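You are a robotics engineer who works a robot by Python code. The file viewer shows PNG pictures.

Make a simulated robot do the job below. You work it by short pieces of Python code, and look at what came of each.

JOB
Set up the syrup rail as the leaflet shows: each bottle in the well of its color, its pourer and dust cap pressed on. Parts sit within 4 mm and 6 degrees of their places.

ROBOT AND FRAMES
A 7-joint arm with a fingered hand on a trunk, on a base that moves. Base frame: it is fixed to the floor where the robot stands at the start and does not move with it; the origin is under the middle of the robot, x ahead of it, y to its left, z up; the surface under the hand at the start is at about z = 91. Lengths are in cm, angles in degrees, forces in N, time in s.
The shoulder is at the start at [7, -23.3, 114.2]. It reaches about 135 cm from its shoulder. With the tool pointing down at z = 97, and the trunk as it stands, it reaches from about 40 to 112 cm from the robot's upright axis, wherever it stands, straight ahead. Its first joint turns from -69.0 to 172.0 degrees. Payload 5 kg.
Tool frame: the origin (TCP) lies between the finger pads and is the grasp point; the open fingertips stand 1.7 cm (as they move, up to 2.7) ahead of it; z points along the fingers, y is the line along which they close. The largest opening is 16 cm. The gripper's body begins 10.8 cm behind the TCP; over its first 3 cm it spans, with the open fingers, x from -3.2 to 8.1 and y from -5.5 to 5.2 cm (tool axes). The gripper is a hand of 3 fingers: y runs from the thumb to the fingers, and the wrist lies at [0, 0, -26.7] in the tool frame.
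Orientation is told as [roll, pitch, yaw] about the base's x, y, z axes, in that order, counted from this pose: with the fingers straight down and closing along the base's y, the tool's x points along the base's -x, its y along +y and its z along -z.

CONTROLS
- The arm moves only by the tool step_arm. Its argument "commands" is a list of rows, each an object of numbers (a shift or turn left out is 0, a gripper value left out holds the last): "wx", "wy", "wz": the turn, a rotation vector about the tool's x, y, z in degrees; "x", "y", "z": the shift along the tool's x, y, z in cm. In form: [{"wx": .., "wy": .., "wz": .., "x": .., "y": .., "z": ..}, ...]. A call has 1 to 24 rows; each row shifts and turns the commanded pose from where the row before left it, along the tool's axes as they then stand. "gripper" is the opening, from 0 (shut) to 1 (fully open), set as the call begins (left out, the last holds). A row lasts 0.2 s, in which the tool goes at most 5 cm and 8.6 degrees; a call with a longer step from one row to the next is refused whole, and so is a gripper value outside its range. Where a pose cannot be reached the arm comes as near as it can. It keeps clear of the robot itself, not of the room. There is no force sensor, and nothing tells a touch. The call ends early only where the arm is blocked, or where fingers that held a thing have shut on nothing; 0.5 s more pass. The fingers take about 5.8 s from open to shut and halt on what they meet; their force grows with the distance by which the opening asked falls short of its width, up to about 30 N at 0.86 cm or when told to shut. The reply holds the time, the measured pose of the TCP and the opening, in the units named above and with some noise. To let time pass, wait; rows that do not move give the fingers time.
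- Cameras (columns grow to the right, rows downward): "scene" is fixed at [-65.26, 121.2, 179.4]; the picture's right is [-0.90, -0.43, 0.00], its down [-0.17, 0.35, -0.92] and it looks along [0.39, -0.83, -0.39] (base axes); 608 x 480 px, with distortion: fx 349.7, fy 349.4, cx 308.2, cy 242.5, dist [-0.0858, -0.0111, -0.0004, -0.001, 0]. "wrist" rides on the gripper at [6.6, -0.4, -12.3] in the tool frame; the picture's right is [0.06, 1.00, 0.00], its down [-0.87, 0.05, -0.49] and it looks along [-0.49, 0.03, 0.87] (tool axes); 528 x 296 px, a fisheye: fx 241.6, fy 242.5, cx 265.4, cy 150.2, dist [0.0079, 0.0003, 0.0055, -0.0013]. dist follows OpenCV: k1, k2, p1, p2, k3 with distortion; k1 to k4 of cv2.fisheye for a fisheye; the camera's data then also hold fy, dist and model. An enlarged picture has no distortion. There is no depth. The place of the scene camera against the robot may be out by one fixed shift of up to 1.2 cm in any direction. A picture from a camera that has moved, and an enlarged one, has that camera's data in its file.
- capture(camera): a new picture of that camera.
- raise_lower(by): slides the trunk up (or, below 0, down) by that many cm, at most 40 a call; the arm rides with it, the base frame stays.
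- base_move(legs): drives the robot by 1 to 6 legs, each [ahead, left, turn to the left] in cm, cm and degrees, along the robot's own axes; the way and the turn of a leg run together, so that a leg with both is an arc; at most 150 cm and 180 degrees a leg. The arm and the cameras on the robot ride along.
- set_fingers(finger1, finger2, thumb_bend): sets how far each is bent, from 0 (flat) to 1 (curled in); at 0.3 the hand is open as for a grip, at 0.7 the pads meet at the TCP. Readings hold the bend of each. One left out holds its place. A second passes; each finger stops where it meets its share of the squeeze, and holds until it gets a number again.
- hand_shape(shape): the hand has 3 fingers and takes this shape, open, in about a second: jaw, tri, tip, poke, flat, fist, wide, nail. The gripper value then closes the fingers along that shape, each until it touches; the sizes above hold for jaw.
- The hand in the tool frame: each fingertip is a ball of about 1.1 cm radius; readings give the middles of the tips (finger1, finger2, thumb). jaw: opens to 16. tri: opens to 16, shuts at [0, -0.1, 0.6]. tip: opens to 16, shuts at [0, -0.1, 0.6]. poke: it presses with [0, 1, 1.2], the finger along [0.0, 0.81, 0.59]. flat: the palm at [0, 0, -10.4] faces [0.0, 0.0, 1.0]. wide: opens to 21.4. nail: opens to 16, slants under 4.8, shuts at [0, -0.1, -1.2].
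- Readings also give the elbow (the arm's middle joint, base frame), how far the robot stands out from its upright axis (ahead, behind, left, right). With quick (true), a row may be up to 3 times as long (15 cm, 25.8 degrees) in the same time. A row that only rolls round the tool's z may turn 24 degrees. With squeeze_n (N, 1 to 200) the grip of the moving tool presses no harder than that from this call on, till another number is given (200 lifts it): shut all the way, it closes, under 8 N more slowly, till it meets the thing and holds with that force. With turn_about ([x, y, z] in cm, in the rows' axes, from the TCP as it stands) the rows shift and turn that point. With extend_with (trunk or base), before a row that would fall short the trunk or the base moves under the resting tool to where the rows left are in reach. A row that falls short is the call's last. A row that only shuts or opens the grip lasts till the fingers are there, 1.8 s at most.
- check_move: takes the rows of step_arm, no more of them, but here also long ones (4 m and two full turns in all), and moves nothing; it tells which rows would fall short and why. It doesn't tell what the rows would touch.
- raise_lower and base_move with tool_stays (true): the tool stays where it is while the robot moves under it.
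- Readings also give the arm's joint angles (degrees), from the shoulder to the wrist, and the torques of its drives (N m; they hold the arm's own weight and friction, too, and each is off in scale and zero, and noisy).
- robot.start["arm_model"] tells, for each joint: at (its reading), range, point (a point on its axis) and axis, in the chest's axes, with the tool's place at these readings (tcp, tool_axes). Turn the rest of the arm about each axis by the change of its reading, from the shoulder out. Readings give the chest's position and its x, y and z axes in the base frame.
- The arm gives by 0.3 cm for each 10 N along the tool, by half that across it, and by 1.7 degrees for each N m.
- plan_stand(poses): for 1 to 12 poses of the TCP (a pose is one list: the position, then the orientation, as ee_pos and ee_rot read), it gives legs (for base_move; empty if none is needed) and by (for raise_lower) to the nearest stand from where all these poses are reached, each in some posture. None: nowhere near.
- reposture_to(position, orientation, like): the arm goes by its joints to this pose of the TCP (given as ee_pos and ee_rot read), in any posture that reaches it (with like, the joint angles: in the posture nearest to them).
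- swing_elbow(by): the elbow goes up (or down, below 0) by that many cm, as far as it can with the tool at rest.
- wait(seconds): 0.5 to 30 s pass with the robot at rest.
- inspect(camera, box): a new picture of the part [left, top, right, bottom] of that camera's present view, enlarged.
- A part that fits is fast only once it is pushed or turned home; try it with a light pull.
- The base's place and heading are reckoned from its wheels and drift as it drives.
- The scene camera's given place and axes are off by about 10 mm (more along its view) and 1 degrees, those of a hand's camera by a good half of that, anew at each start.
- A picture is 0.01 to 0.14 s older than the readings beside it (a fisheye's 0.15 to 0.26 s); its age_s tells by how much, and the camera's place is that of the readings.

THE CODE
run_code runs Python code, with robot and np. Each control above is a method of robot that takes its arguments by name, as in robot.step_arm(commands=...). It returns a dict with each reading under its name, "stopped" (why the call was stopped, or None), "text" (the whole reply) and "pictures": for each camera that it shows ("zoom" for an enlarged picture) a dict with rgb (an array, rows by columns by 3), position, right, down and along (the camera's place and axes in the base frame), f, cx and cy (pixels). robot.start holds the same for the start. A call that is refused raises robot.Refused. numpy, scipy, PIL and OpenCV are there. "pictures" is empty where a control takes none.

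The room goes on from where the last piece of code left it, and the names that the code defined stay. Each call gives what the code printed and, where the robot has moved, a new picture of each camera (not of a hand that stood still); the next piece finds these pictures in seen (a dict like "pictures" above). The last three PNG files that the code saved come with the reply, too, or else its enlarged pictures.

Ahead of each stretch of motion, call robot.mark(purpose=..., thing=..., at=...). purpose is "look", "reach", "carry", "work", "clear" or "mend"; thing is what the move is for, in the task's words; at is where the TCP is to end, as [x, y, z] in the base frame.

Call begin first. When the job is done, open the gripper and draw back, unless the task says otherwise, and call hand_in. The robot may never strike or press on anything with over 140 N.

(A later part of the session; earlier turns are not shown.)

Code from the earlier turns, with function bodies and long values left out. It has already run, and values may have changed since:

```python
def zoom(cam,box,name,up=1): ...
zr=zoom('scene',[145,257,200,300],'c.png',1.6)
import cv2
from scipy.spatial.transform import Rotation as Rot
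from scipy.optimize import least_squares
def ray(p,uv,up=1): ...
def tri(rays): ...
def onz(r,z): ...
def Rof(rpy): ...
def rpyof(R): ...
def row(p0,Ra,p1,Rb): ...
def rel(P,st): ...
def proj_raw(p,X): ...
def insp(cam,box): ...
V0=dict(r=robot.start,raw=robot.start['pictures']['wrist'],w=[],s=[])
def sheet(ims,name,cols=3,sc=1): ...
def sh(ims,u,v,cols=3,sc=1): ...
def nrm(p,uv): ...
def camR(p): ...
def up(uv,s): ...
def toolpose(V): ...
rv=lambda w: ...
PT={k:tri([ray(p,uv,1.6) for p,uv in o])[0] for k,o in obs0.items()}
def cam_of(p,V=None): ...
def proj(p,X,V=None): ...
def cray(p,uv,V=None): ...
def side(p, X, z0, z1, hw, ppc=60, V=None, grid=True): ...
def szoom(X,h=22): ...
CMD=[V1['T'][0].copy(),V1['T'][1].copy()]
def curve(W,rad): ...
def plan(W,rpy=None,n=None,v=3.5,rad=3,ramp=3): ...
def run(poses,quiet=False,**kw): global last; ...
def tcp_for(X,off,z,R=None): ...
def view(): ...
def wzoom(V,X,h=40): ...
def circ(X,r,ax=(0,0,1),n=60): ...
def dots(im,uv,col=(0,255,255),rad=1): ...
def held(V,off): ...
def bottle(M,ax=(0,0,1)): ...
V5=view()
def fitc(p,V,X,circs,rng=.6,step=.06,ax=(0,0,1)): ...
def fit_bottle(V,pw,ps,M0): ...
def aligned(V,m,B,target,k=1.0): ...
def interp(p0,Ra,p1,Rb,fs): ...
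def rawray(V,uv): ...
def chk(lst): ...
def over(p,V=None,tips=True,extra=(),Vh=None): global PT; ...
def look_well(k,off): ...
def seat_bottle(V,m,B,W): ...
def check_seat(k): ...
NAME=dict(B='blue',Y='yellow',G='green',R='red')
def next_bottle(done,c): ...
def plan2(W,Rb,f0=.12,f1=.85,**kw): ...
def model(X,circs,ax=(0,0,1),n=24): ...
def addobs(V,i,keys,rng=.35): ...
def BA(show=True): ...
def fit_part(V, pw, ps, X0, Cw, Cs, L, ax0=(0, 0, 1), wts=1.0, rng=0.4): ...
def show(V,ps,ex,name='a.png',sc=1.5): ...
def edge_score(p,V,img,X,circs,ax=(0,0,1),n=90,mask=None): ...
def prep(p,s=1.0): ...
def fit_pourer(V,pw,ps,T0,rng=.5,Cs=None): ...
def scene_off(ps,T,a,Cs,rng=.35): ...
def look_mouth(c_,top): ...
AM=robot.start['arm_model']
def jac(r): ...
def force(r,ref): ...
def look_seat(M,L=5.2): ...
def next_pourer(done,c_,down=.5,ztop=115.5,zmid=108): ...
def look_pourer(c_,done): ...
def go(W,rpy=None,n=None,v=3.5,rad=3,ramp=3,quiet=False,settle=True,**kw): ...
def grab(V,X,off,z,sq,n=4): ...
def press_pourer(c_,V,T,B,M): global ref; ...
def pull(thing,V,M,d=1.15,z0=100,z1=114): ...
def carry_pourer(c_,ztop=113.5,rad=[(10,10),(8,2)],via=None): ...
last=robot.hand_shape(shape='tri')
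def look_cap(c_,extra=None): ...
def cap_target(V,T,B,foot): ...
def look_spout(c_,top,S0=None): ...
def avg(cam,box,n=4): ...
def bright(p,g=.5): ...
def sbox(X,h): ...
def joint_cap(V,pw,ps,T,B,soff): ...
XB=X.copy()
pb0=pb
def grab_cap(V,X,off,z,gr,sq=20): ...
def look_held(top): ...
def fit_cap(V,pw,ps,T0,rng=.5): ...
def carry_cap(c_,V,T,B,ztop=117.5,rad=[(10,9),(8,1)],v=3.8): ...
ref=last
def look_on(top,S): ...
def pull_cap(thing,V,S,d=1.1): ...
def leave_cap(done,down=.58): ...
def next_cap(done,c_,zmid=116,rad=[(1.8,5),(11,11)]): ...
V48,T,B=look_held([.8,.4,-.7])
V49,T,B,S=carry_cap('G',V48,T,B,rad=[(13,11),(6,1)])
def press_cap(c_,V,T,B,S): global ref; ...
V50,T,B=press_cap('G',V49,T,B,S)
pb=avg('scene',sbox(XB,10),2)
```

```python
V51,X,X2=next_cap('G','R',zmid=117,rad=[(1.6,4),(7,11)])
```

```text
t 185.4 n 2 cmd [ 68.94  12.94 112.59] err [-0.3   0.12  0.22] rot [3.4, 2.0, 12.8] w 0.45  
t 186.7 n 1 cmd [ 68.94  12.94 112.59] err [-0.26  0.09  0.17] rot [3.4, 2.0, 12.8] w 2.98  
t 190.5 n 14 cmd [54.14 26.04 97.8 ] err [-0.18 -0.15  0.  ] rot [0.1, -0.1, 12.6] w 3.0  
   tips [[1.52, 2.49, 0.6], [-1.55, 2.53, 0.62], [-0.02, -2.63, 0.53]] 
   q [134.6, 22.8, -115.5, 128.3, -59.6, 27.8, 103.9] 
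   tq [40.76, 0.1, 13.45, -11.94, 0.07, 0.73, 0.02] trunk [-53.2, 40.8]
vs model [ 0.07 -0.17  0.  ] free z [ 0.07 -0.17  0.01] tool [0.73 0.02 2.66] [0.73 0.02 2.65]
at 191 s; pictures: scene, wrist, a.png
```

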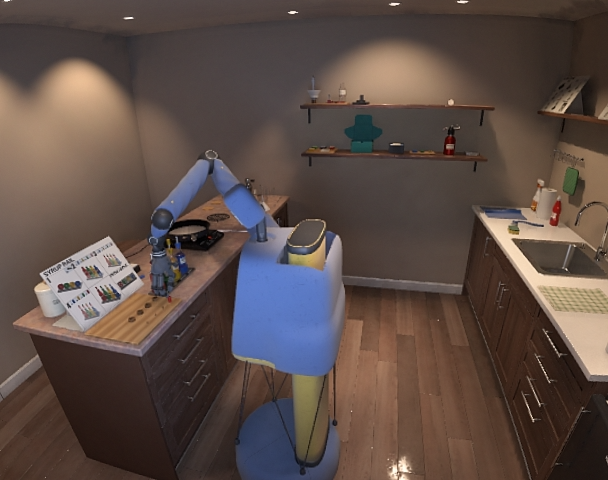

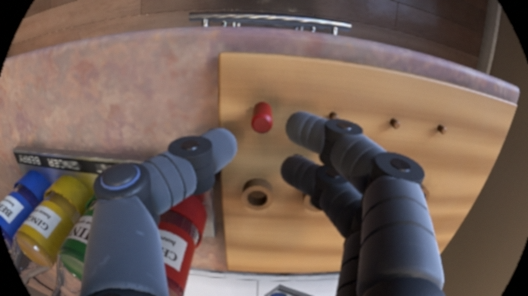

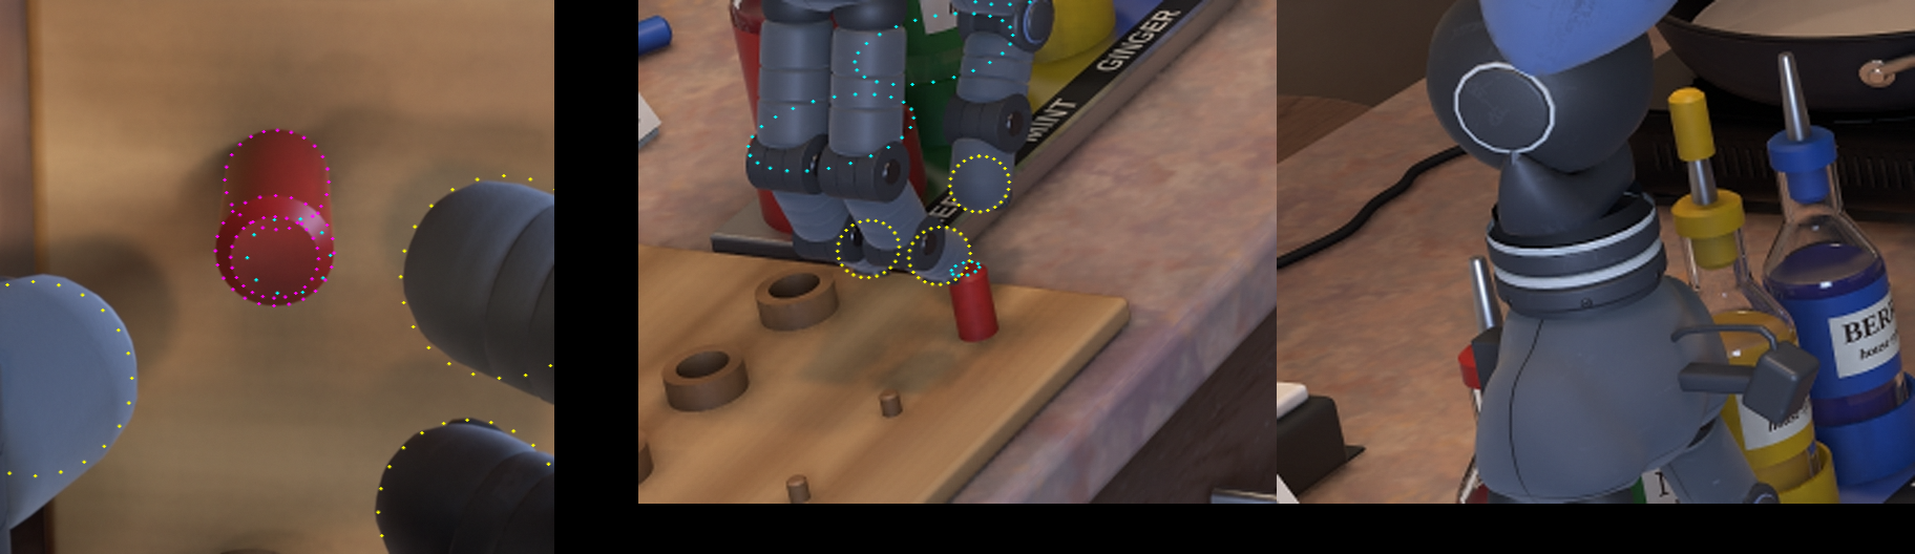

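```python
grab_cap(V51,X,(.78,.05),94.5,0,18)
V52,T,B=look_held([.75,.25,-.6])
```

```text
t 191.7 n 4 cmd [54.19 26.03 94.56] err [ 0.02 -0.09  0.01] rot [0.1, -0.1, 12.5] w 3.0  
t 193.9 n 1 cmd [54.19 26.03 94.56] err [ 0.04 -0.08  0.03] rot [0.1, -0.1, 12.6] w 0.42  
   tips [[1.52, 1.68, 0.74], [-1.48, 0.18, 0.31], [0.0, -1.1, 0.31]] 
   q [131.7, 22.3, -116.4, 128.9, -59.2, 24.1, 104.4] 
   tq [42.67, 0.15, 13.2, -11.58, -0.09, 0.64, 0.01] trunk [-53.2, 40.8]
[0.67, 0.74, 0.69]
top [53.25 26.14 95.12] foot [53.45 25.87 92.29] | tool top [ 0.89  0.43 -0.73] foot [0.76 0.12 2.1 ] tilt [-4.    5.31]
scene sees it off by (right, up) [ 0.08 -0.05]
at 194 s; pictures: scene, wrist, a.png
```

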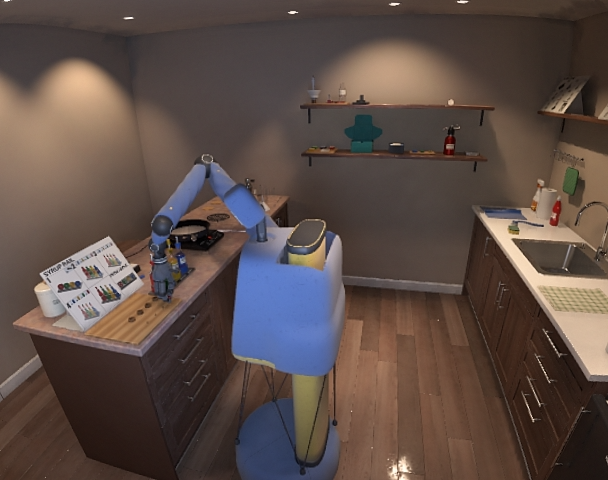

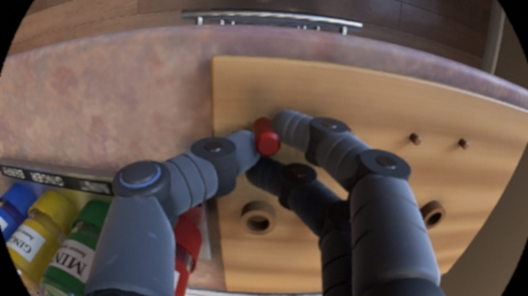

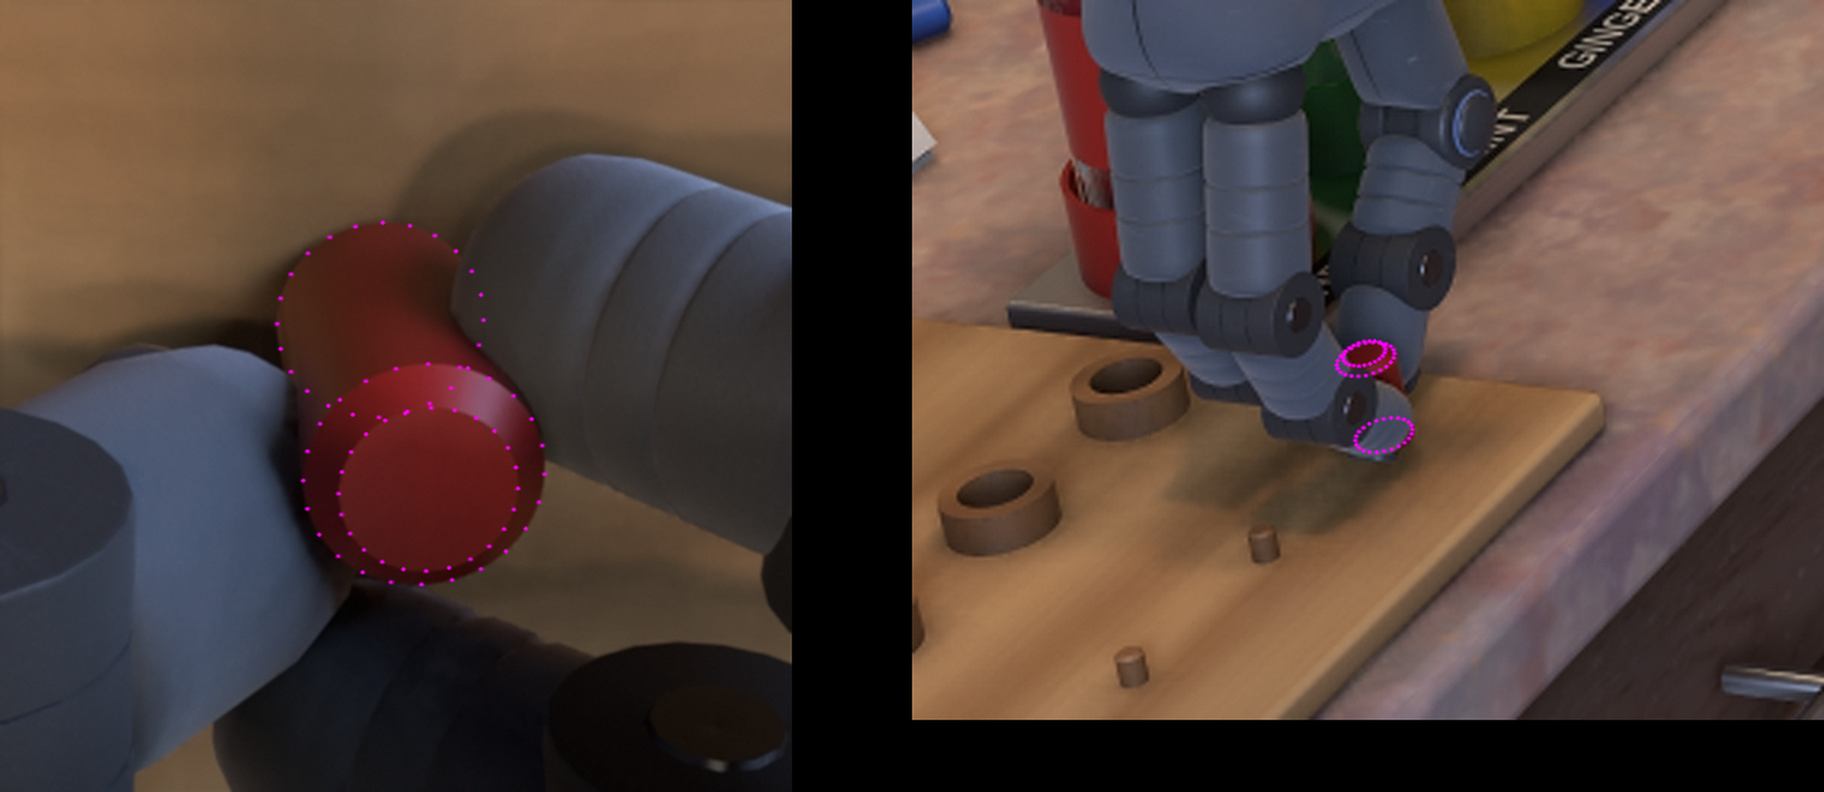

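```python
V53,T,B,S=carry_cap('R',V52,T,B,rad=[(11,7),(5,1)])
print(proj(V53['raw'],XB,V53))
wb53=wzoom(V53,[XB],30);sheet([wb53],'c.png',sc=1.4)
```

```text
t 196.9 n 13 cmd [ 67.49  20.19 116.13] err [-0.15  0.02 -0.05] rot [6.3, 2.5, 13.1] w 0.36  
   tips [[1.52, 1.68, 0.74], [-1.48, 0.18, 0.31], [0.0, -1.03, 0.4]] 
   q [145.2, 28.9, -122.0, 107.2, -68.2, 48.2, 75.4] 
   tq [41.02, -6.67, 13.67, -14.81, 0.29, 0.82, 0.06] trunk [-53.2, 40.8]
top [ 66.46  20.32 116.85] foot [ 66.47  20.37 114.  ] | tool top [ 0.9   0.37 -0.72] foot [0.74 0.11 2.11] tilt [-0.26 -1.16]
scene sees it off by (right, up) [ 0.15 -0.07]
spout [ 66.51  20.43 112.34] [0.12 0.08 0.  ] scene off [0.1  0.05] to go [ 0.04  0.05 -1.66]
[[181.17 178.34]]
at 197 s; pictures: scene, wrist, a.png, b.png, c.png
```

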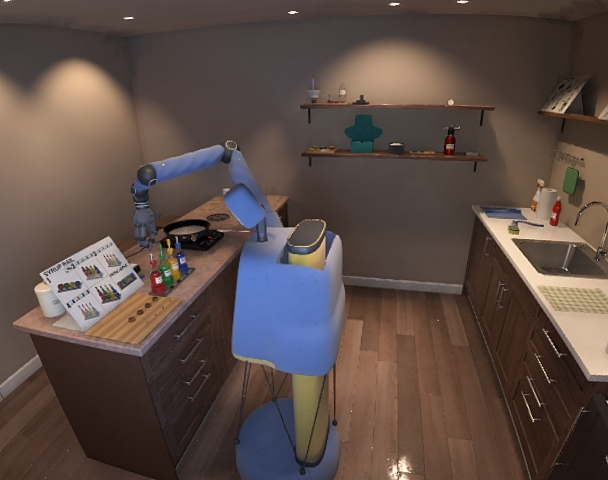

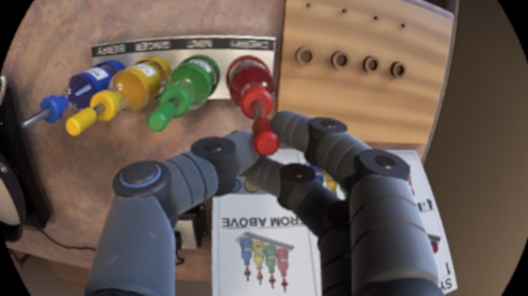

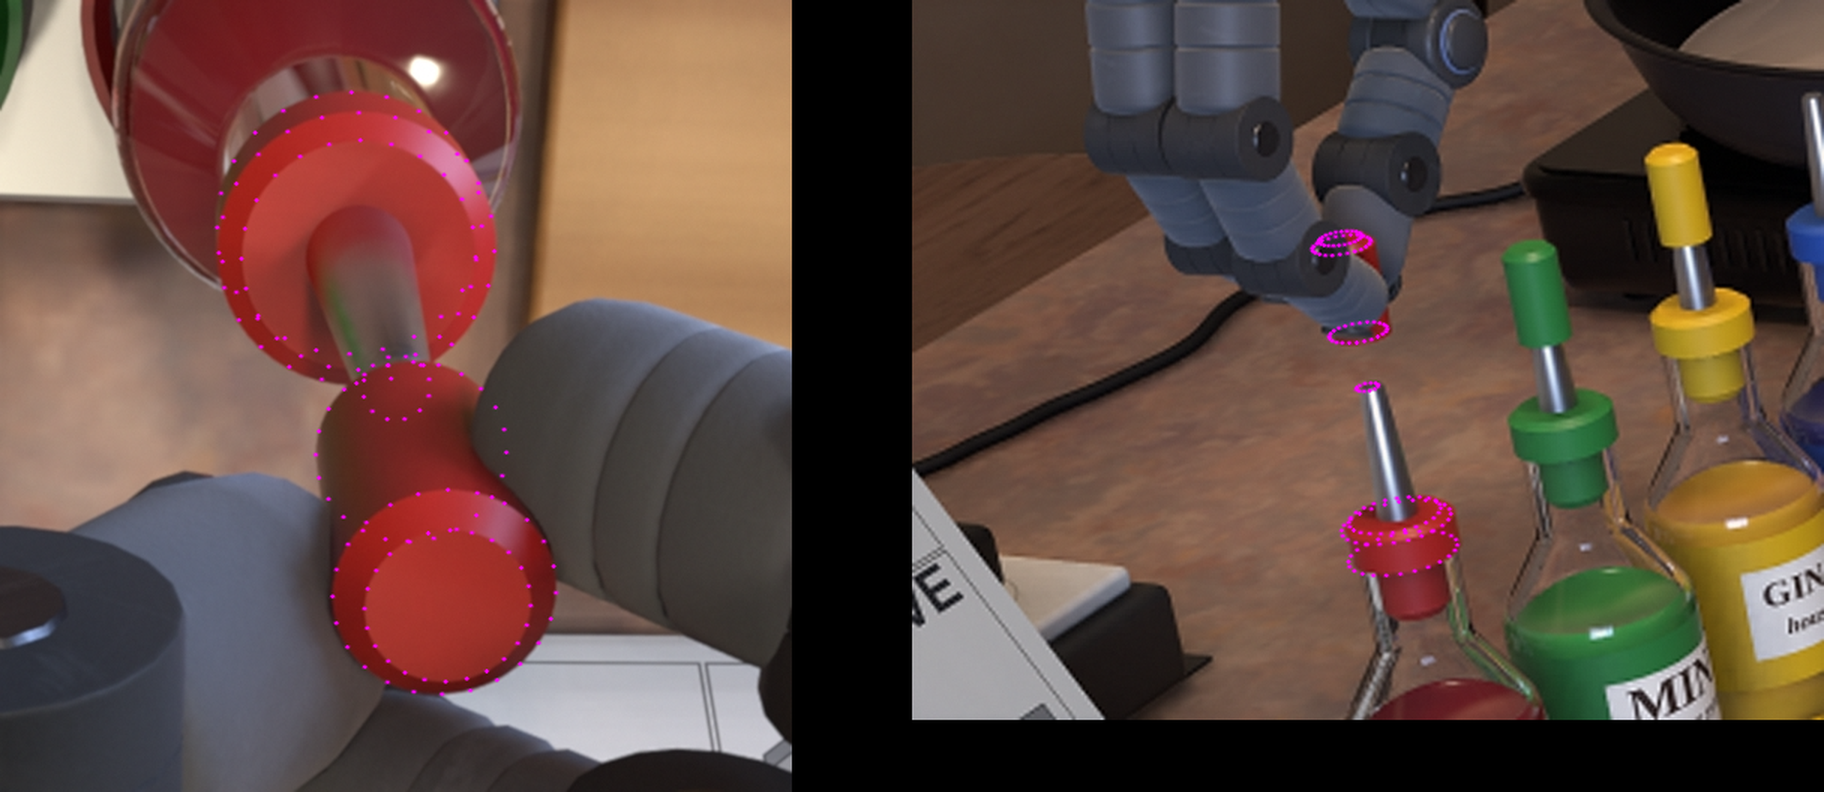

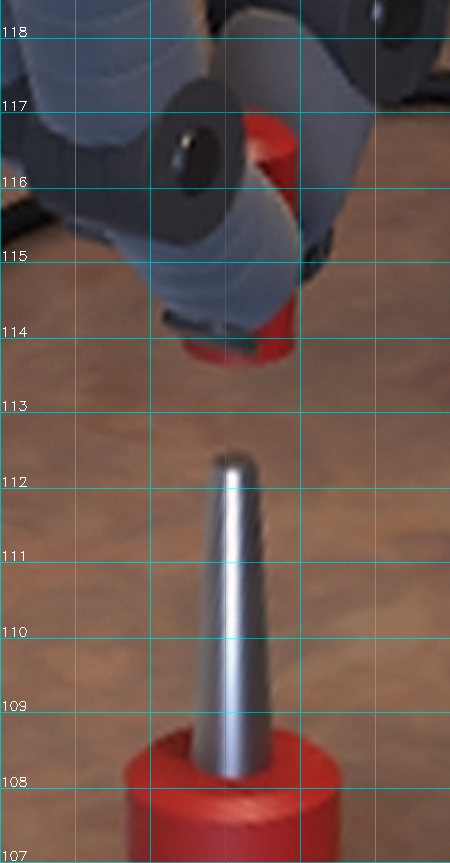

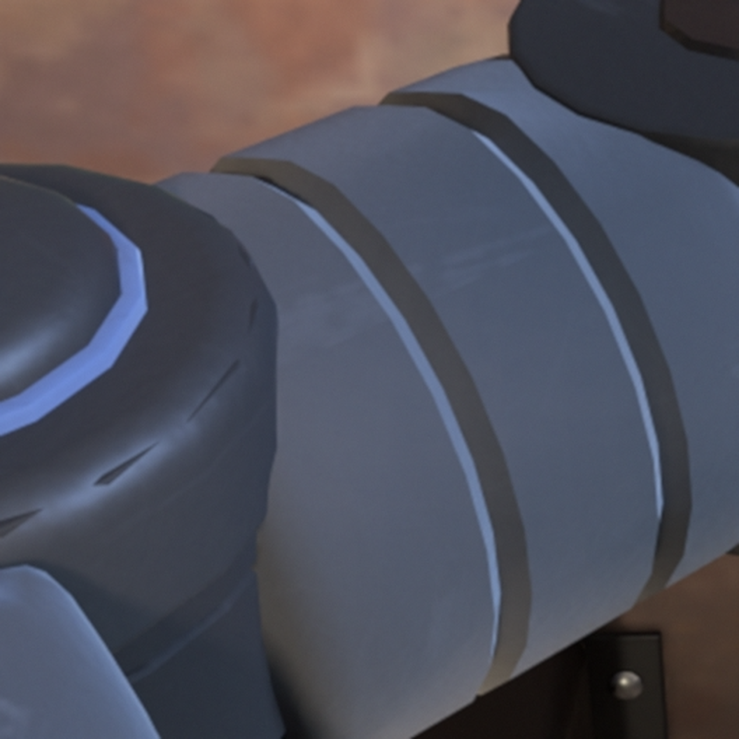

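```python
V54,T,B=press_cap('R',V53,T,B,S)
assert T[2]-S[2]<1.4
s=pull_cap('red dust cap',V54,S)
```

```text
t 198.8 n 7 cmd [ 67.54  20.29 113.71] err [-0.16  0.03  0.05] rot [5.1, 2.9, 13.0] w 0.36  
   tips [[1.52, 1.68, 0.74], [-1.48, 0.18, 0.31], [0.0, -1.03, 0.4]] 
   q [143.6, 28.6, -121.9, 108.4, -68.0, 46.3, 76.4] 
   tq [41.0, -6.5, 14.36, -14.26, 0.31, 0.72, 0.02] trunk [-53.2, 40.8]
   force on the tool [-0.07 -0.3   0.05]
top [ 66.46  20.38 114.46] foot [ 66.47  20.37 111.61] | tool top [ 0.9   0.37 -0.72] foot [0.75 0.11 2.11] tilt [-0.13  0.16]
scene sees it off by (right, up) [ 0.1  -0.07]
top over tip [-0.05 -0.05  2.12]
t 200.0 n 6 cmd [ 67.54  20.29 112.06] err [-0.17 -0.02  0.43] rot [5.2, 2.9, 13.0] w 0.42  
   tips [[1.55, 1.52, 0.6], [-1.48, 0.18, 0.31], [-0.06, -1.1, 0.29]] 
   q [143.0, 28.8, -122.3, 109.0, -67.0, 45.4, 77.1] 
   tq [33.63, -8.55, 10.3, -9.82, -0.06, 0.76, 0.02] trunk [-53.2, 40.8]
   force on the tool [ 0.97 -0.21 12.38]
top [ 66.46  20.3  113.45] foot [ 66.46  20.29 110.6 ] | tool top [ 0.89  0.37 -0.89] foot [0.75 0.11 1.95] tilt [0.02 0.08]
scene sees it off by (right, up) [ 0.05 -0.05]
top over tip [-0.05 -0.13  1.11]
t 201.0 n 3 cmd [ 67.51  20.29 113.16] err [-0.24 -0.05 -0.03] rot [5.0, 2.8, 13.0] w 0.27  
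   tips [[1.55, 1.52, 0.6], [-1.48, 0.18, 0.31], [0.01, -1.22, 0.4]] 
   q [143.4, 28.7, -122.0, 108.9, -67.5, 45.8, 77.0] 
   tq [44.79, -7.39, 14.48, -15.53, 0.14, 0.95, 0.08] trunk [-53.2, 40.8]
   force on the tool [ 0.37  0.74 -3.79]
at 201 s; pictures: scene, wrist, a.png, b.png
```

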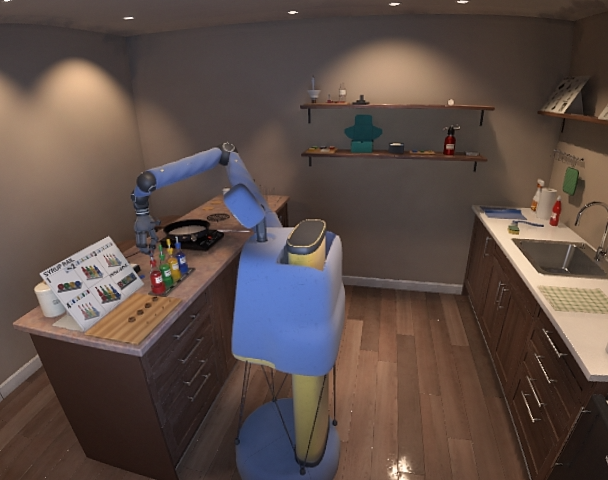

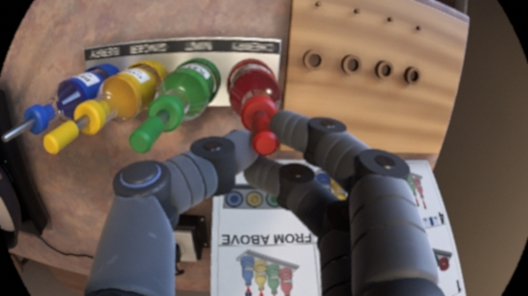

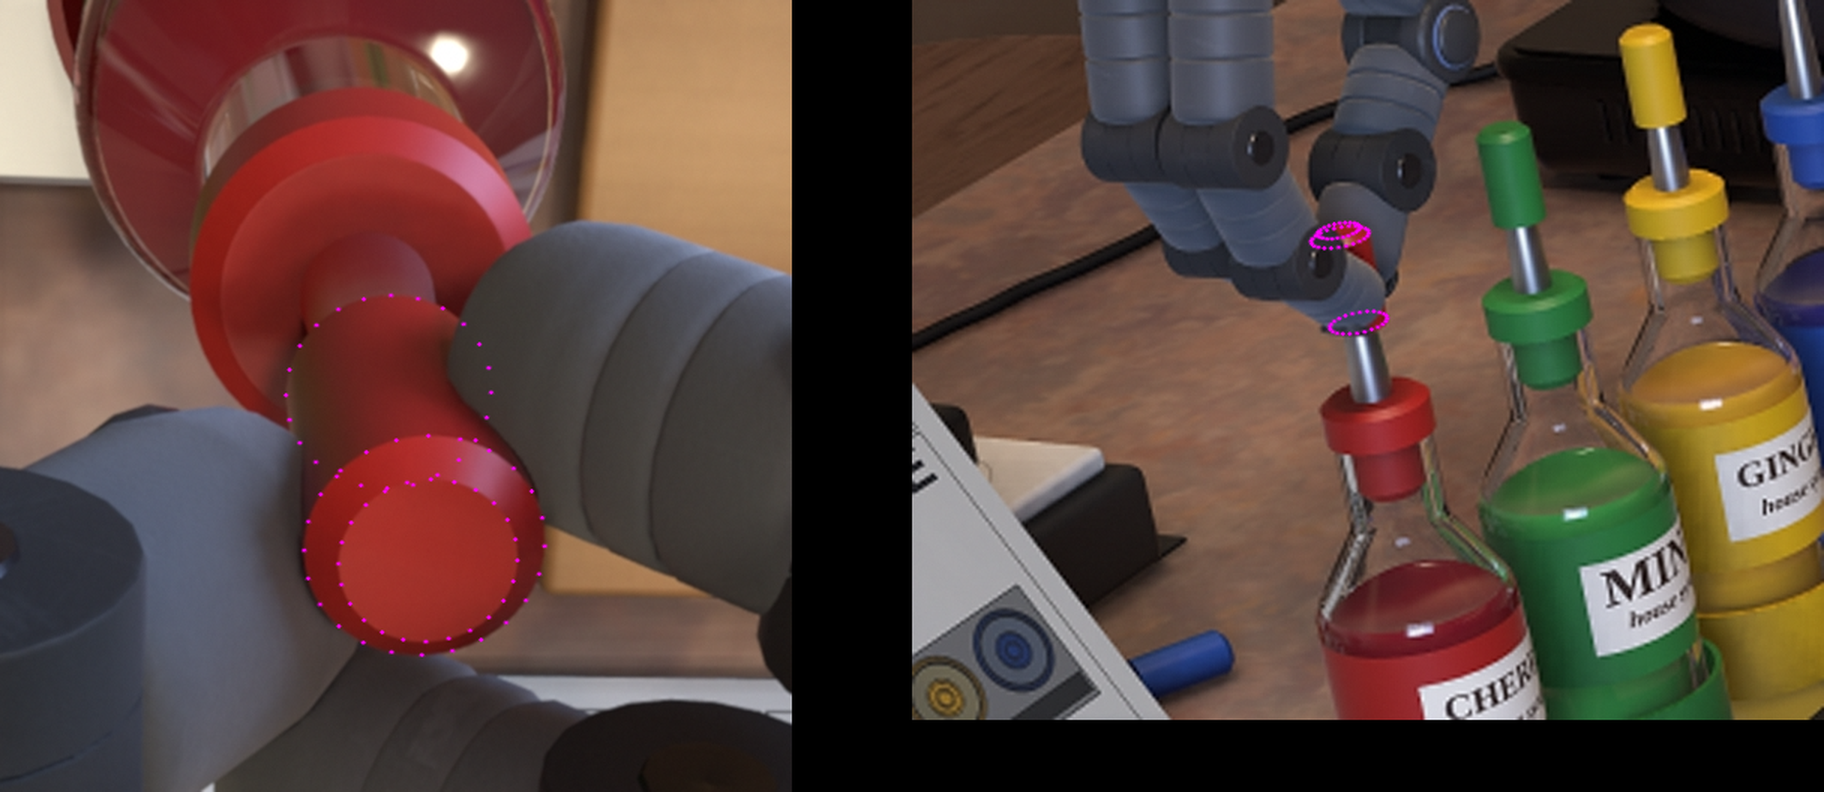

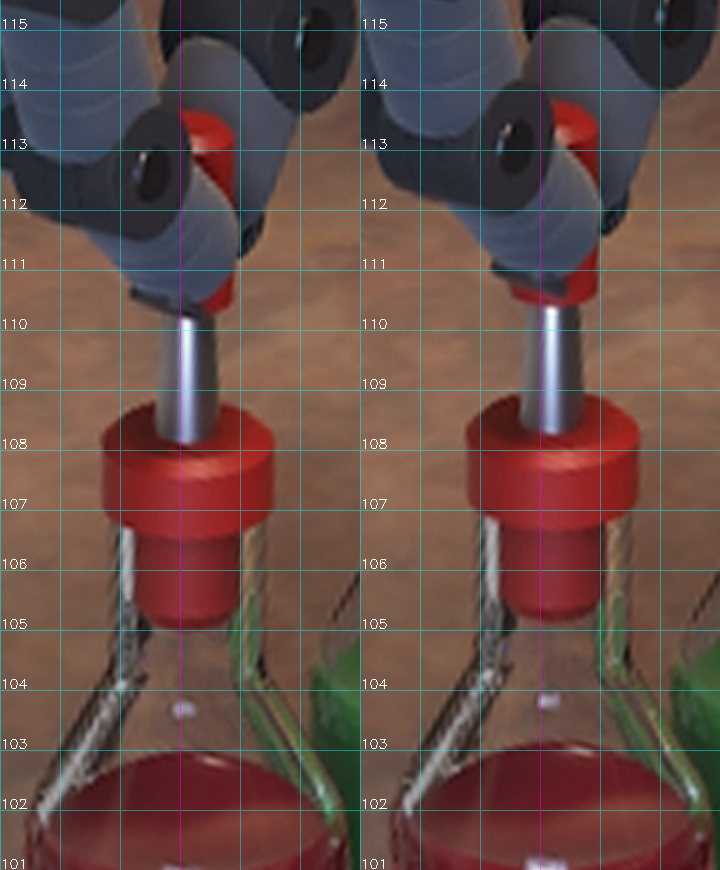

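```python
pb=avg('scene',sbox(XB,8),3)
sheet([top_(pb,None,XB,4,70)] if 'top_' in globals() else [pb],'t.jpg')
def topv(p,V,X,hw,ppc=60):
    s=np.arange(-hw,hw,1/ppc);A,B_=np.meshgrid(s,s)
    W=np.array(X)+np.outer(A.ravel(),[1,0,0])+np.outer(B_.ravel(),[0,-1,0])
    uv=proj(p,W,V).astype(np.float32).reshape(*A.shape,2);im=cv2.remap(p['rgb'],uv[...,0],uv[...,1],cv2.INTER_CUBIC);o=im.copy()
    for sv in np.arange(np.ceil(-hw),hw):
        x=int(round((sv+hw)*ppc));col=(255,0,255) if sv==0 else (0,255,255);cv2.line(o,(x,0),(x,9999),col,1);cv2.line(o,(0,x),(9999,x),col,1)
    return cv2.addWeighted(im,.7,o,.3,0)
sheet([topv(pb,None,XB,4,80)],'a.png')
sheet([wzoom(V54,[[97,10,93]],45) if 0 else insp('wrist',[150,190,250,290]),V0['w'][6],szoom(held(V54,[0,0,-24]),32)],'b.png')
print('socket top',tri([rawray(V5,(318,233)),cray(pb0,up((367,146),1.5))]))
print('table z: rail foot',onz(cray(zr,up((370,703),1.6)),91.0), 'rail top',onz(cray(zr,up((368,676),1.6)),92.2))
```

```text
socket top (array([88.71, 13.19, 99.12]), [np.float64(0.24651588453346238), np.float64(0.24651588453346512)])
table z: rail foot [60.05 22.32 91.  ] rail top [59.51 22.64 92.2 ]
at 201 s; pictures: a.png, b.png
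```

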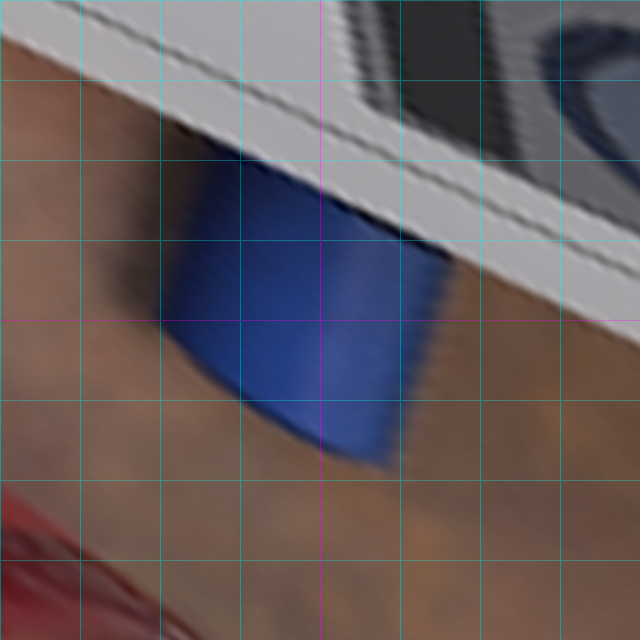

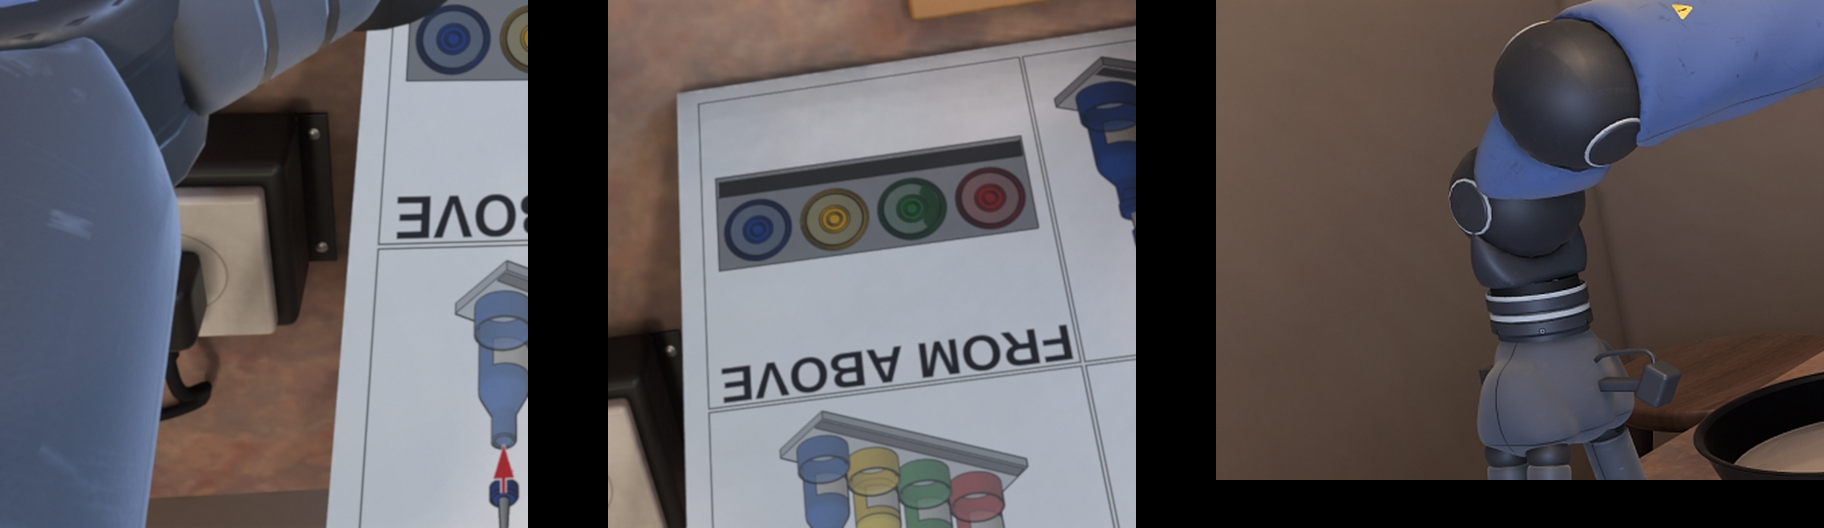

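```python
print('socket top',tri([rawray(V5,(271,233)),cray(pb0,up((367,146),1.5))]))
RR=Rot.from_euler('z',12.8,degrees=True).as_matrix()
def hand_spheres(y1=2.5,y2=2.5,yt=-2.65):
    L=[]
    def seg(a,b,ra,rb,nm,n=4):
        for f in np.linspace(0,1,n): L.append((*(np.array(a)*(1-f)+np.array(b)*f),ra*(1-f)+rb*f,nm))
    for xf,y,nm in ((1.5,y1,'f1'),(-1.5,y2,'f2')):
        k=3.6-y;tip=(xf,y,.6);D=(xf,y+1.62+.14*k,-1.36+.08*k);P=(xf,6.21-.555*k,-5.32+.15*k)
        seg(tip,D,1.0,1.1,nm+'tip');seg(D,P,1.35,1.55,nm+'mid');seg(P,(xf,3.9,-11),1.5,1.5,nm+'prox',5)
    D=(0,-4.6+.71*(yt+3.9),-1.95);M_=(0,-6.68+.42*(yt+3.9),-5.6)
    seg((0,yt,.45),D,1.2,1.25,'ttip');seg(D,M_,1.55,1.9,'tmid');seg(M_,(0,-3.3,-11.5),1.8,1.6,'tprox',5)
    seg((0,-2.7,-13.6),(0,2.7,-13.6),3.8,3.8,'palm');seg((4,-.3,-13.3),(7.4,-.2,-13.3),1.2,2.1,'cam',2)
    seg((0,0,-18),(0,0,-22),3.9,4,'flange',3);L.append((0,0,-26.7,5.3,'wrist'))
    return np.array([l[:3] for l in L]),np.array([l[3] for l in L]),[l[4] for l in L]
def env_dist(P):
    Q=P@RR;out={}
    def box(Q,lo,hi): d=np.maximum(np.array(lo)-Q,Q-np.array(hi));return np.linalg.norm(np.maximum(d,0),axis=1)+np.minimum(d.max(1),0)
    e=np.array([14.9,0,26])/np.hypot(14.9,26);n=np.array([e[2],0,-e[0]]);D=Q-[82,0,91.4]
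    out['leaflet']=box(np.c_[D@e,D[:,1],D@n],[-.3,0,0],[30,42,.6])
    out['socket']=np.minimum(box(Q,[93.7,-14,91],[103,-3.8,95.6]),box(Q,[96,-11,91],[102,-6.5,99]))
    d=[]
    for c_ in 'BYGR':
        rr=np.linalg.norm(P[:,:2]-PT['w'+c_][:2],axis=1)
        for r_,z in ((3.25,95.3),(2.7,103),(1.45,108.4),(.75,113.45) if c_!='B' else (.45,112.35)): d.append(np.hypot(np.maximum(rr-r_,0),np.maximum(P[:,2]-z,0)))
        out['bottle'+c_]=np.min(d,0);d=[]
    a=np.array([69.3,-12,106]);b=np.array([84,-24,102]);f=np.clip((P-a)@(b-a)/((b-a)@(b-a)),0,1)
    out['pan']=np.minimum(np.linalg.norm(P-a-np.outer(f,b-a),axis=1)-1.5,box(Q,[62,-75,91],[104,-38,104]))
    return out
def clear(p,R,hs=None,extra=None,skip=()):
    C,r_,nm=hs or hand_spheres();P=p+C@R.T
    if extra is not None: P=np.r_[P,extra[0]];r_=np.r_[r_,extra[1]];nm=nm+['arm']*len(extra[1])
    return {k:(round(float((d-r_).min()),1),nm[int((d-r_).argmin())]) for k,d in env_dist(P).items() if k not in skip}
def clear_path(P,hs=None,skip=()):
    out={};prev=(CMD[0],CMD[1])
    for i,pq in enumerate(P):
        for p,R in interp(*prev,*pq,(.5,1)):
            for k,v in clear(p,R,hs,None,skip).items():
                if k not in out or v[0]<out[k][0]: out[k]=v+(i,)
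        prev=pq
    return out
def fk(q,r=None):
    r=r or last;dq=np.radians(np.array(q)-AM['at']);P=np.array(AM['point']+[AM['tcp']],float);A=np.r_[AM['axis'],AM['tool_axes']].astype(float)
    for i in range(7):
        Q=Rot.from_rotvec(A[i]*dq[i]).as_matrix();P[i+1:]=(P[i+1:]-P[i])@Q.T+P[i];A[i+1:]=A[i+1:]@Q.T
    C=np.array(r['chest axes']);return P@C+r['chest position'],(A[7:]@C).T
def ik(p,R,q0):
    lo,hi=np.array(AM['range']).T
    def f(q): P,Q=fk(q);return np.r_[P[7]-p,Rot.from_matrix(Q@R.T).as_rotvec(degrees=True)*.5,(q-q0)*.004]
    s=least_squares(f,np.clip(q0,lo+.1,hi-.1),bounds=(lo,hi));return s.x,np.linalg.norm(s.fun[:6])
def arm_sph(q):
    P,_=fk(q);S=[P[4]+(P[3]-P[4])*f for f in np.linspace(0,1,10)]+[(P[4]+P[5])/2];return np.array(S),np.array([6.5]*10+[5.5])
def rows_of(P):
    rows=[];p,R=CMD
    for q,Q in P: rows.append(row(p,R,q,Q));p,R=q,Q
    return rows
def chkP(P): return robot.check_move(commands=rows_of(P))['text'].split('\n')[0][:300]
U=np.array([1.5,3.1,0]);U/=np.linalg.norm(U);A0=np.array([U[1],-U[0],0])
def graspR(az_closed,phi):
    a=np.cos(np.radians(phi))*A0-np.sin(np.radians(phi))*np.array([0,0,1.])
    aw=np.array([np.cos(np.radians(az_closed)),np.sin(np.radians(az_closed)),0]);hw=np.array([aw[1],-aw[0],0])
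    return np.c_[aw,hw,np.cross(aw,hw)]@np.c_[a,U,np.cross(a,U)].T,a
PIN=np.array([.8,.05,.5]);XC=XB+[.1,.2,0]
for nm,R in [('B%d'%ph,graspR(253,ph)[0]) for ph in (0,15,25,35)]+[('A',Rof([0,0,73]))]:
    p=XC+[0,0,.5]-R@(PIN if nm!='A' else [0,0,.5]);q,e=ik(p,R,np.array(last['joint angles']))
    print(nm,rpyof(R),q.round(),round(e,2),clear(p,R,None,arm_sph(q)));print('   ',chkP([(CMD[0]+[0,0,4],CMD[1]),(p+[-3,-3,24],R),(p,R)]))
```

```text
socket top (array([95.67,  7.85, 94.94]), [np.float64(0.2624165219934349), np.float64(0.262416521993402)])
B0 [ 0.    0.   47.18] [ 129.   22. -142.   91.  -54.   35.   29.] 0.0 {'leaflet': (-0.8, 'f2mid'), 'socket': (0.7, 'tmid'), 'bottleB': (10.6, 'cam'), 'bottleY': (9.1, 'cam'), 'bottleG': (10.5, 'f1mid'), 'bottleR': (12.2, 'f1mid'), 'pan': (20.8, 'cam')}
    every row is in reach
B15 [  6.66 -13.47  46.39] [ 129.   34. -137.   98.  -46.   28.   30.] 0.0 {'leaflet': (0.5, 'f2mid'), 'socket': (0.9, 'tmid'), 'bottleB': (7.6, 'cam'), 'bottleY': (7.6, 'cam'), 'bottleG': (9.9, 'f1mid'), 'bottleR': (12.2, 'f1mid'), 'pan': (17.7, 'cam')}
    every row is in reach
B25 [ 11.48 -22.36  44.9 ] [ 127.   42. -135.  101.  -40.   24.   30.] 0.0 {'leaflet': (1.5, 'f2mid'), 'socket': (1.1, 'tmid'), 'bottleB': (6.3, 'cam'), 'bottleY': (7.2, 'cam'), 'bottleG': (9.5, 'f1mid'), 'bottleR': (12.2, 'f1mid'), 'pan': (15.0, 'arm')}
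    every row is in reach
B35 [ 16.96 -31.09  42.43] [ 125.   49. -133.  104.  -33.   20.   28.] 0.0 {'leaflet': (2.1, 'f2mid'), 'socket': (1.2, 'tmid'), 'bottleB': (5.3, 'cam'), 'bottleY': (7.2, 'cam'), 'bottleG': (9.1, 'f1mid'), 'bottleR': (12.3, 'f1mid'), 'pan': (10.9, 'arm')}
    every row is in reach
A [ 0.  0. 73.] [ 132.   21. -147.   93.  -49.   36.    6.] 0.0 {'leaflet': (1.2, 'f2mid'), 'socket': (0.1, 'tmid'), 'bottleB': (11.4, 'cam'), 'bottleY': (9.5, 'f1mid'), 'bottleG': (8.9, 'f1mid'), 'bottleR': (11.8, 'f2mid'), 'pan': (20.5, 'cam')}
    every row is in reach
at 201 s; pictures: scene, wrist
```

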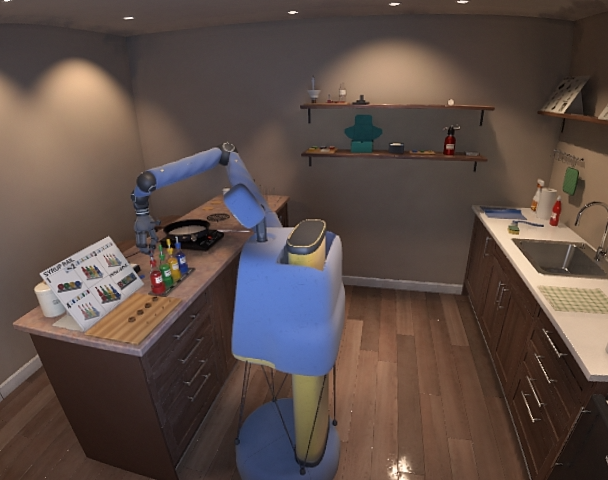

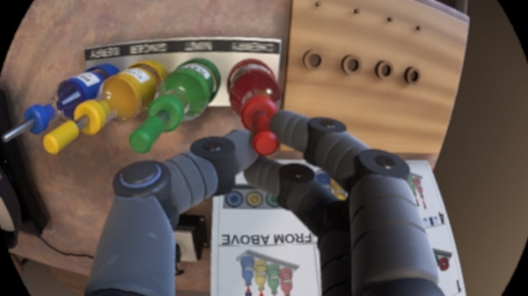

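```python
def placeR(a,psi):
    a=np.array(a)/np.linalg.norm(a);zt=np.array([0,0,1.]);b=zt-a*(zt@a);b/=np.linalg.norm(b)
    bw=np.array([np.cos(np.radians(psi)),np.sin(np.radians(psi)),0]);aw=np.array([0,0,1.])
    return np.c_[aw,bw,np.cross(aw,bw)]@np.c_[a,b,np.cross(a,b)].T
hs=hand_spheres(1.6,.1,-1.15)
for ph in (25,35):
  Rg,a=graspR(253,ph);pg=XC+[0,0,.5]-Rg@PIN;qg,_=ik(pg,Rg,np.array(last['joint angles']))
  for psi in (-107,-80,-60,-40,-20,0,30):
    R=placeR(a,psi);p=PT['sB']+[0,0,-.4]-R@PIN;q,e=ik(p,R,qg)
    print(ph,psi,'turn',round(np.degrees(Rot.from_matrix(R@Rg.T).magnitude())),q.round(),round(e,1),{k:v for k,v in clear(p,R,hs,arm_sph(q)).items() if v[0]<6})
    print('     ',chkP([(CMD[0]+[0,0,4],CMD[1]),(pg+[-3,-3,24],Rg),(pg,Rg),(pg+[-3,-6,22],Rg),(p+[0,0,5],R),(p,R)]))
```

```text
25 -107 turn 90 [ 147.    3. -147.  115.  -84.   39.   22.] 14.0 {'bottleB': (-0.2, 'f2tip'), 'bottleY': (-1.3, 'f2mid'), 'bottleG': (1.6, 'palm')}
      would fall short: row 5, 6 (row 5: joint 3, 5 at its end (1 is at the shoulder); short by 7.9 cm and 47.0 degrees; no clear posture reaches the last pose from here; it does with the base -14.1 cm ahead and 14.1 to the left and the trunk moved by -30.0; with extend_with the robot looks for a place fr
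25 -80 turn 93 [ 150.   -0. -147.  121.  -84.   26.    9.] 7.0 {'bottleB': (-0.3, 'f2tip'), 'bottleY': (0.1, 'f2prox'), 'bottleG': (-0.8, 'palm'), 'bottleR': (3.2, 'flange')}
      would fall short: row 5, 6 (row 5: joint 3, 5 at its end (1 is at the shoulder); short by 5.6 cm and 34.0 degrees; no clear posture reaches the last pose from here; it does with the base 20.0 cm ahead and 0.0 to the left; it does with the tool turned by [27.0, -1.0, 12.0] degrees about the base axes
25 -60 turn 99 [ 150.    0. -147.  126.  -84.   14.    3.] 1.7 {'bottleB': (-0.3, 'f2tip'), 'bottleY': (1.9, 'tprox'), 'bottleG': (1.2, 'palm'), 'bottleR': (4.8, 'flange')}
      would fall short: row 5, 6 (row 5: joint 3, 5 at its end (1 is at the shoulder); short by 1.7 cm and 11.0 degrees; no clear posture reaches the last pose from here; it does with the base 10.0 cm ahead and 0.0 to the left; it does with the tool turned by [11.0, 9.0, -4.0] degrees about the base axes;
25 -40 turn 108 [ 153.    4. -146.  137.  -81.   -4.   -0.] 0.0 {'bottleB': (-0.3, 'f2tip'), 'bottleY': (0.4, 'tmid'), 'bottleG': (3.5, 'palm')}
      every row is in reach
25 -20 turn 118 [ 157.   14. -147.  144.  -75.  -22.  -13.] 1.1 {'bottleB': (-0.3, 'f2tip'), 'bottleY': (0.2, 'tmid'), 'bottleG': (5.7, 'tmid')}
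      would fall short: row 6 (row 6: joint 3, 4 at its end (1 is at the shoulder); short by 4.6 cm and 1.0 degrees; the last pose is in reach with the trunk moved by -10.0 cm; with extend_with the robot looks for a place from which the rows are in reach)
25 0 turn 130 [ 161.   39. -147.  144.  -62.  -31.  -52.] 4.0 {'bottleB': (-0.3, 'ttip'), 'bottleY': (1.5, 'tmid')}
      would fall short: row 5, 6 (row 5: joint 1, 3, 4 at its end (1 is at the shoulder); short by 1.6 cm and 12.0 degrees; the last pose is in reach with the trunk moved by -15.0 cm; with extend_with the robot looks for a place from which the rows are in reach)
25 30 turn 150 [ 153.   85. -129.  144.  -51.  -20. -116.] 0.8 {'bottleB': (-0.4, 'ttip'), 'bottleY': (3.8, 'tmid'), 'pan': (4.0, 'f2mid')}
      would fall short: row 6 (row 6: joint 1, 4 at its end (1 is at the shoulder); short by 4.8 cm and 0.0 degrees; the last pose is in reach with the trunk moved by -5.0 cm; with extend_with the robot looks for a place from which the rows are in reach)
35 -107 turn 90 [ 147.    8. -147.  112.  -84.   40.   20.] 10.5 {'bottleB': (-0.1, 'ttip'), 'bottleY': (-1.3, 'f2mid'), 'bottleG': (3.1, 'palm')}
      would fall short: row 5, 6 (row 5: joint 3, 5 at its end (1 is at the shoulder); short by 6.0 cm and 36.0 degrees; no clear posture reaches the last pose from here; it does with the base -20.0 cm ahead and 0.0 to the left; it does with the tool turned by [24.0, -15.0, 11.0] degrees about the base ax
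35 -80 turn 93 [ 150.    4. -147.  117.  -84.   28.    5.] 4.0 {'bottleB': (-0.2, 'ttip'), 'bottleY': (0.1, 'f2prox'), 'bottleG': (1.6, 'palm')}
      would fall short: row 5, 6 (row 5: joint 3, 5 at its end (1 is at the shoulder); short by 3.7 cm and 23.0 degrees; no clear posture reaches the last pose from here; it does with the base 7.1 cm ahead and -7.1 to the left; it does with the tool turned by [14.0, -1.0, 5.0] degrees about the base axes;
35 -60 turn 99 [ 152.    5. -147.  124.  -81.   17.   -2.] 0.0 {'bottleB': (-0.2, 'ttip'), 'bottleY': (2.5, 'f2mid'), 'bottleG': (3.3, 'palm')}
      every row is in reach
35 -40 turn 108 [ 156.   12. -145.  134.  -76.    1.   -9.] 0.0 {'bottleB': (-0.3, 'ttip'), 'bottleY': (1.3, 'tmid'), 'bottleG': (5.0, 'palm')}
      every row is in reach
35 -20 turn 118 [ 159.   25. -142.  142.  -74.  -14.  -25.] 0.0 {'bottleB': (-0.3, 'ttip'), 'bottleY': (0.9, 'tmid')}
      every row is in reach
35 0 turn 130 [ 165.   41. -147.  144.  -61.  -21.  -56.] 1.1 {'bottleB': (-0.3, 'ttip'), 'bottleY': (1.6, 'tmid')}
      would fall short: row 6 (row 6: joint 4 at its end (1 is at the shoulder); short by 4.9 cm and 0.0 degrees; the last pose is in reach with the trunk moved by -5.0 cm; with extend_with the robot looks for a place from which the rows are in reach)
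35 30 turn 150 [ 150.   79. -122.  142.  -60.  -12. -108.] 0.0 {'bottleB': (-0.3, 'ttip'), 'bottleY': (3.6, 'tmid'), 'pan': (4.8, 'f2mid')}
      every row is in reach
at 201 s; pictures: scene, wrist
```

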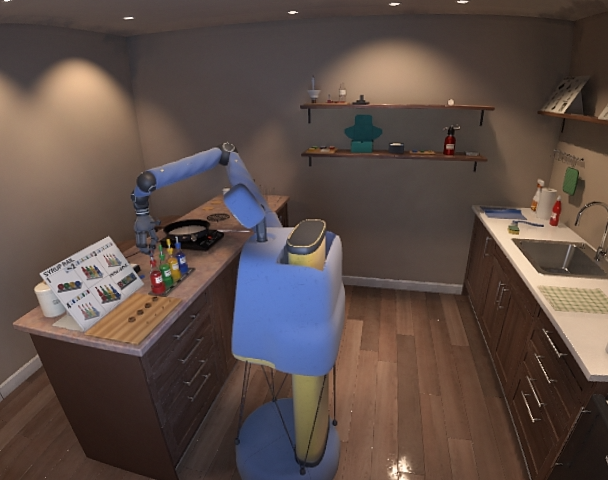

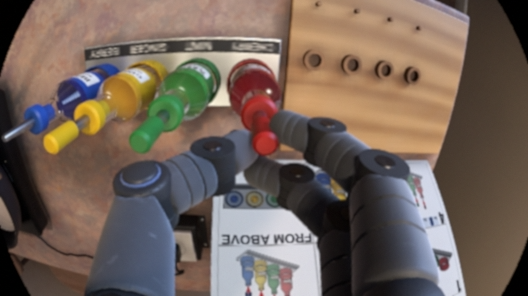

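```python
leave_cap('R',down=.5)
Rg,aB=graspR(253,35);pg=XC+[0,0,.55]-Rg@PIN
pre=pg+[-.4,-1.4,5.0]
P=plan2([[*CMD[0][:2],117.5],[83.5,9.5,117.5],pre],Rg,f0=.08,f1=.8,n=16,rad=[(1.6,4),(6,9)])
P=P[:-1]+[(P[-1][0]+(P[-2][0]-P[-1][0])*.04,P[-1][1]),P[-1]]
cp=clear_path(P);print(cp);ok=chkP(P);print(ok)
assert min(v[0] for k,v in cp.items() if k!='bottleR')>1.5 and ok.startswith('every')
robot.mark(purpose='mend',thing='blue dust cap',at=pg.tolist())
r=run(P)
V55=view();V55['w']=[wzoom(V55,[XC],35),insp('wrist',[150,30,400,290])];V55['s']=[szoom(XC+[0,0,4],16)]
sheet([over(V55['w'][0],V55),V55['w'][1],over(V55['s'][0],None,Vh=V55)],'a.png',sc=1.05)
sheet([topv(V55['w'][0],V55,XC,3,120)],'b.png')
```

```text
t 201.6 n 2 cmd [ 67.51  20.29 112.66] err [-0.36 -0.01  0.2 ] rot [5.1, 2.8, 13.0] w 0.27  
t 202.9 n 1 cmd [ 67.51  20.29 112.66] err [-0.28 -0.05  0.04] rot [5.1, 3.0, 13.0] w 2.85  
{'leaflet': (3.3, 'f2mid', 15), 'socket': (3.2, 'ttip', 15), 'bottleB': (4.9, 'cam', 15), 'bottleY': (6.8, 'tmid', 0), 'bottleG': (1.4, 'tmid', 0), 'bottleR': (0.7, 'f1tip', 0), 'pan': (12.5, 'cam', 12)}
every row is in reach
Traceback (most recent call last):
  File "code85", line 7, in <module>
    assert min(v[0] for k,v in cp.items() if k!='bottleR')>1.5 and ok.startswith('every')
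           ^^^^^^^^^^^^^^^^^^^^^^^^^^^^^^^^^^^^^^^^^^^^^^^^^^^^^^^^^^^^^^^^^^^^^^^^^^^^^^
AssertionError
at 203 s; pictures: scene, wrist
```

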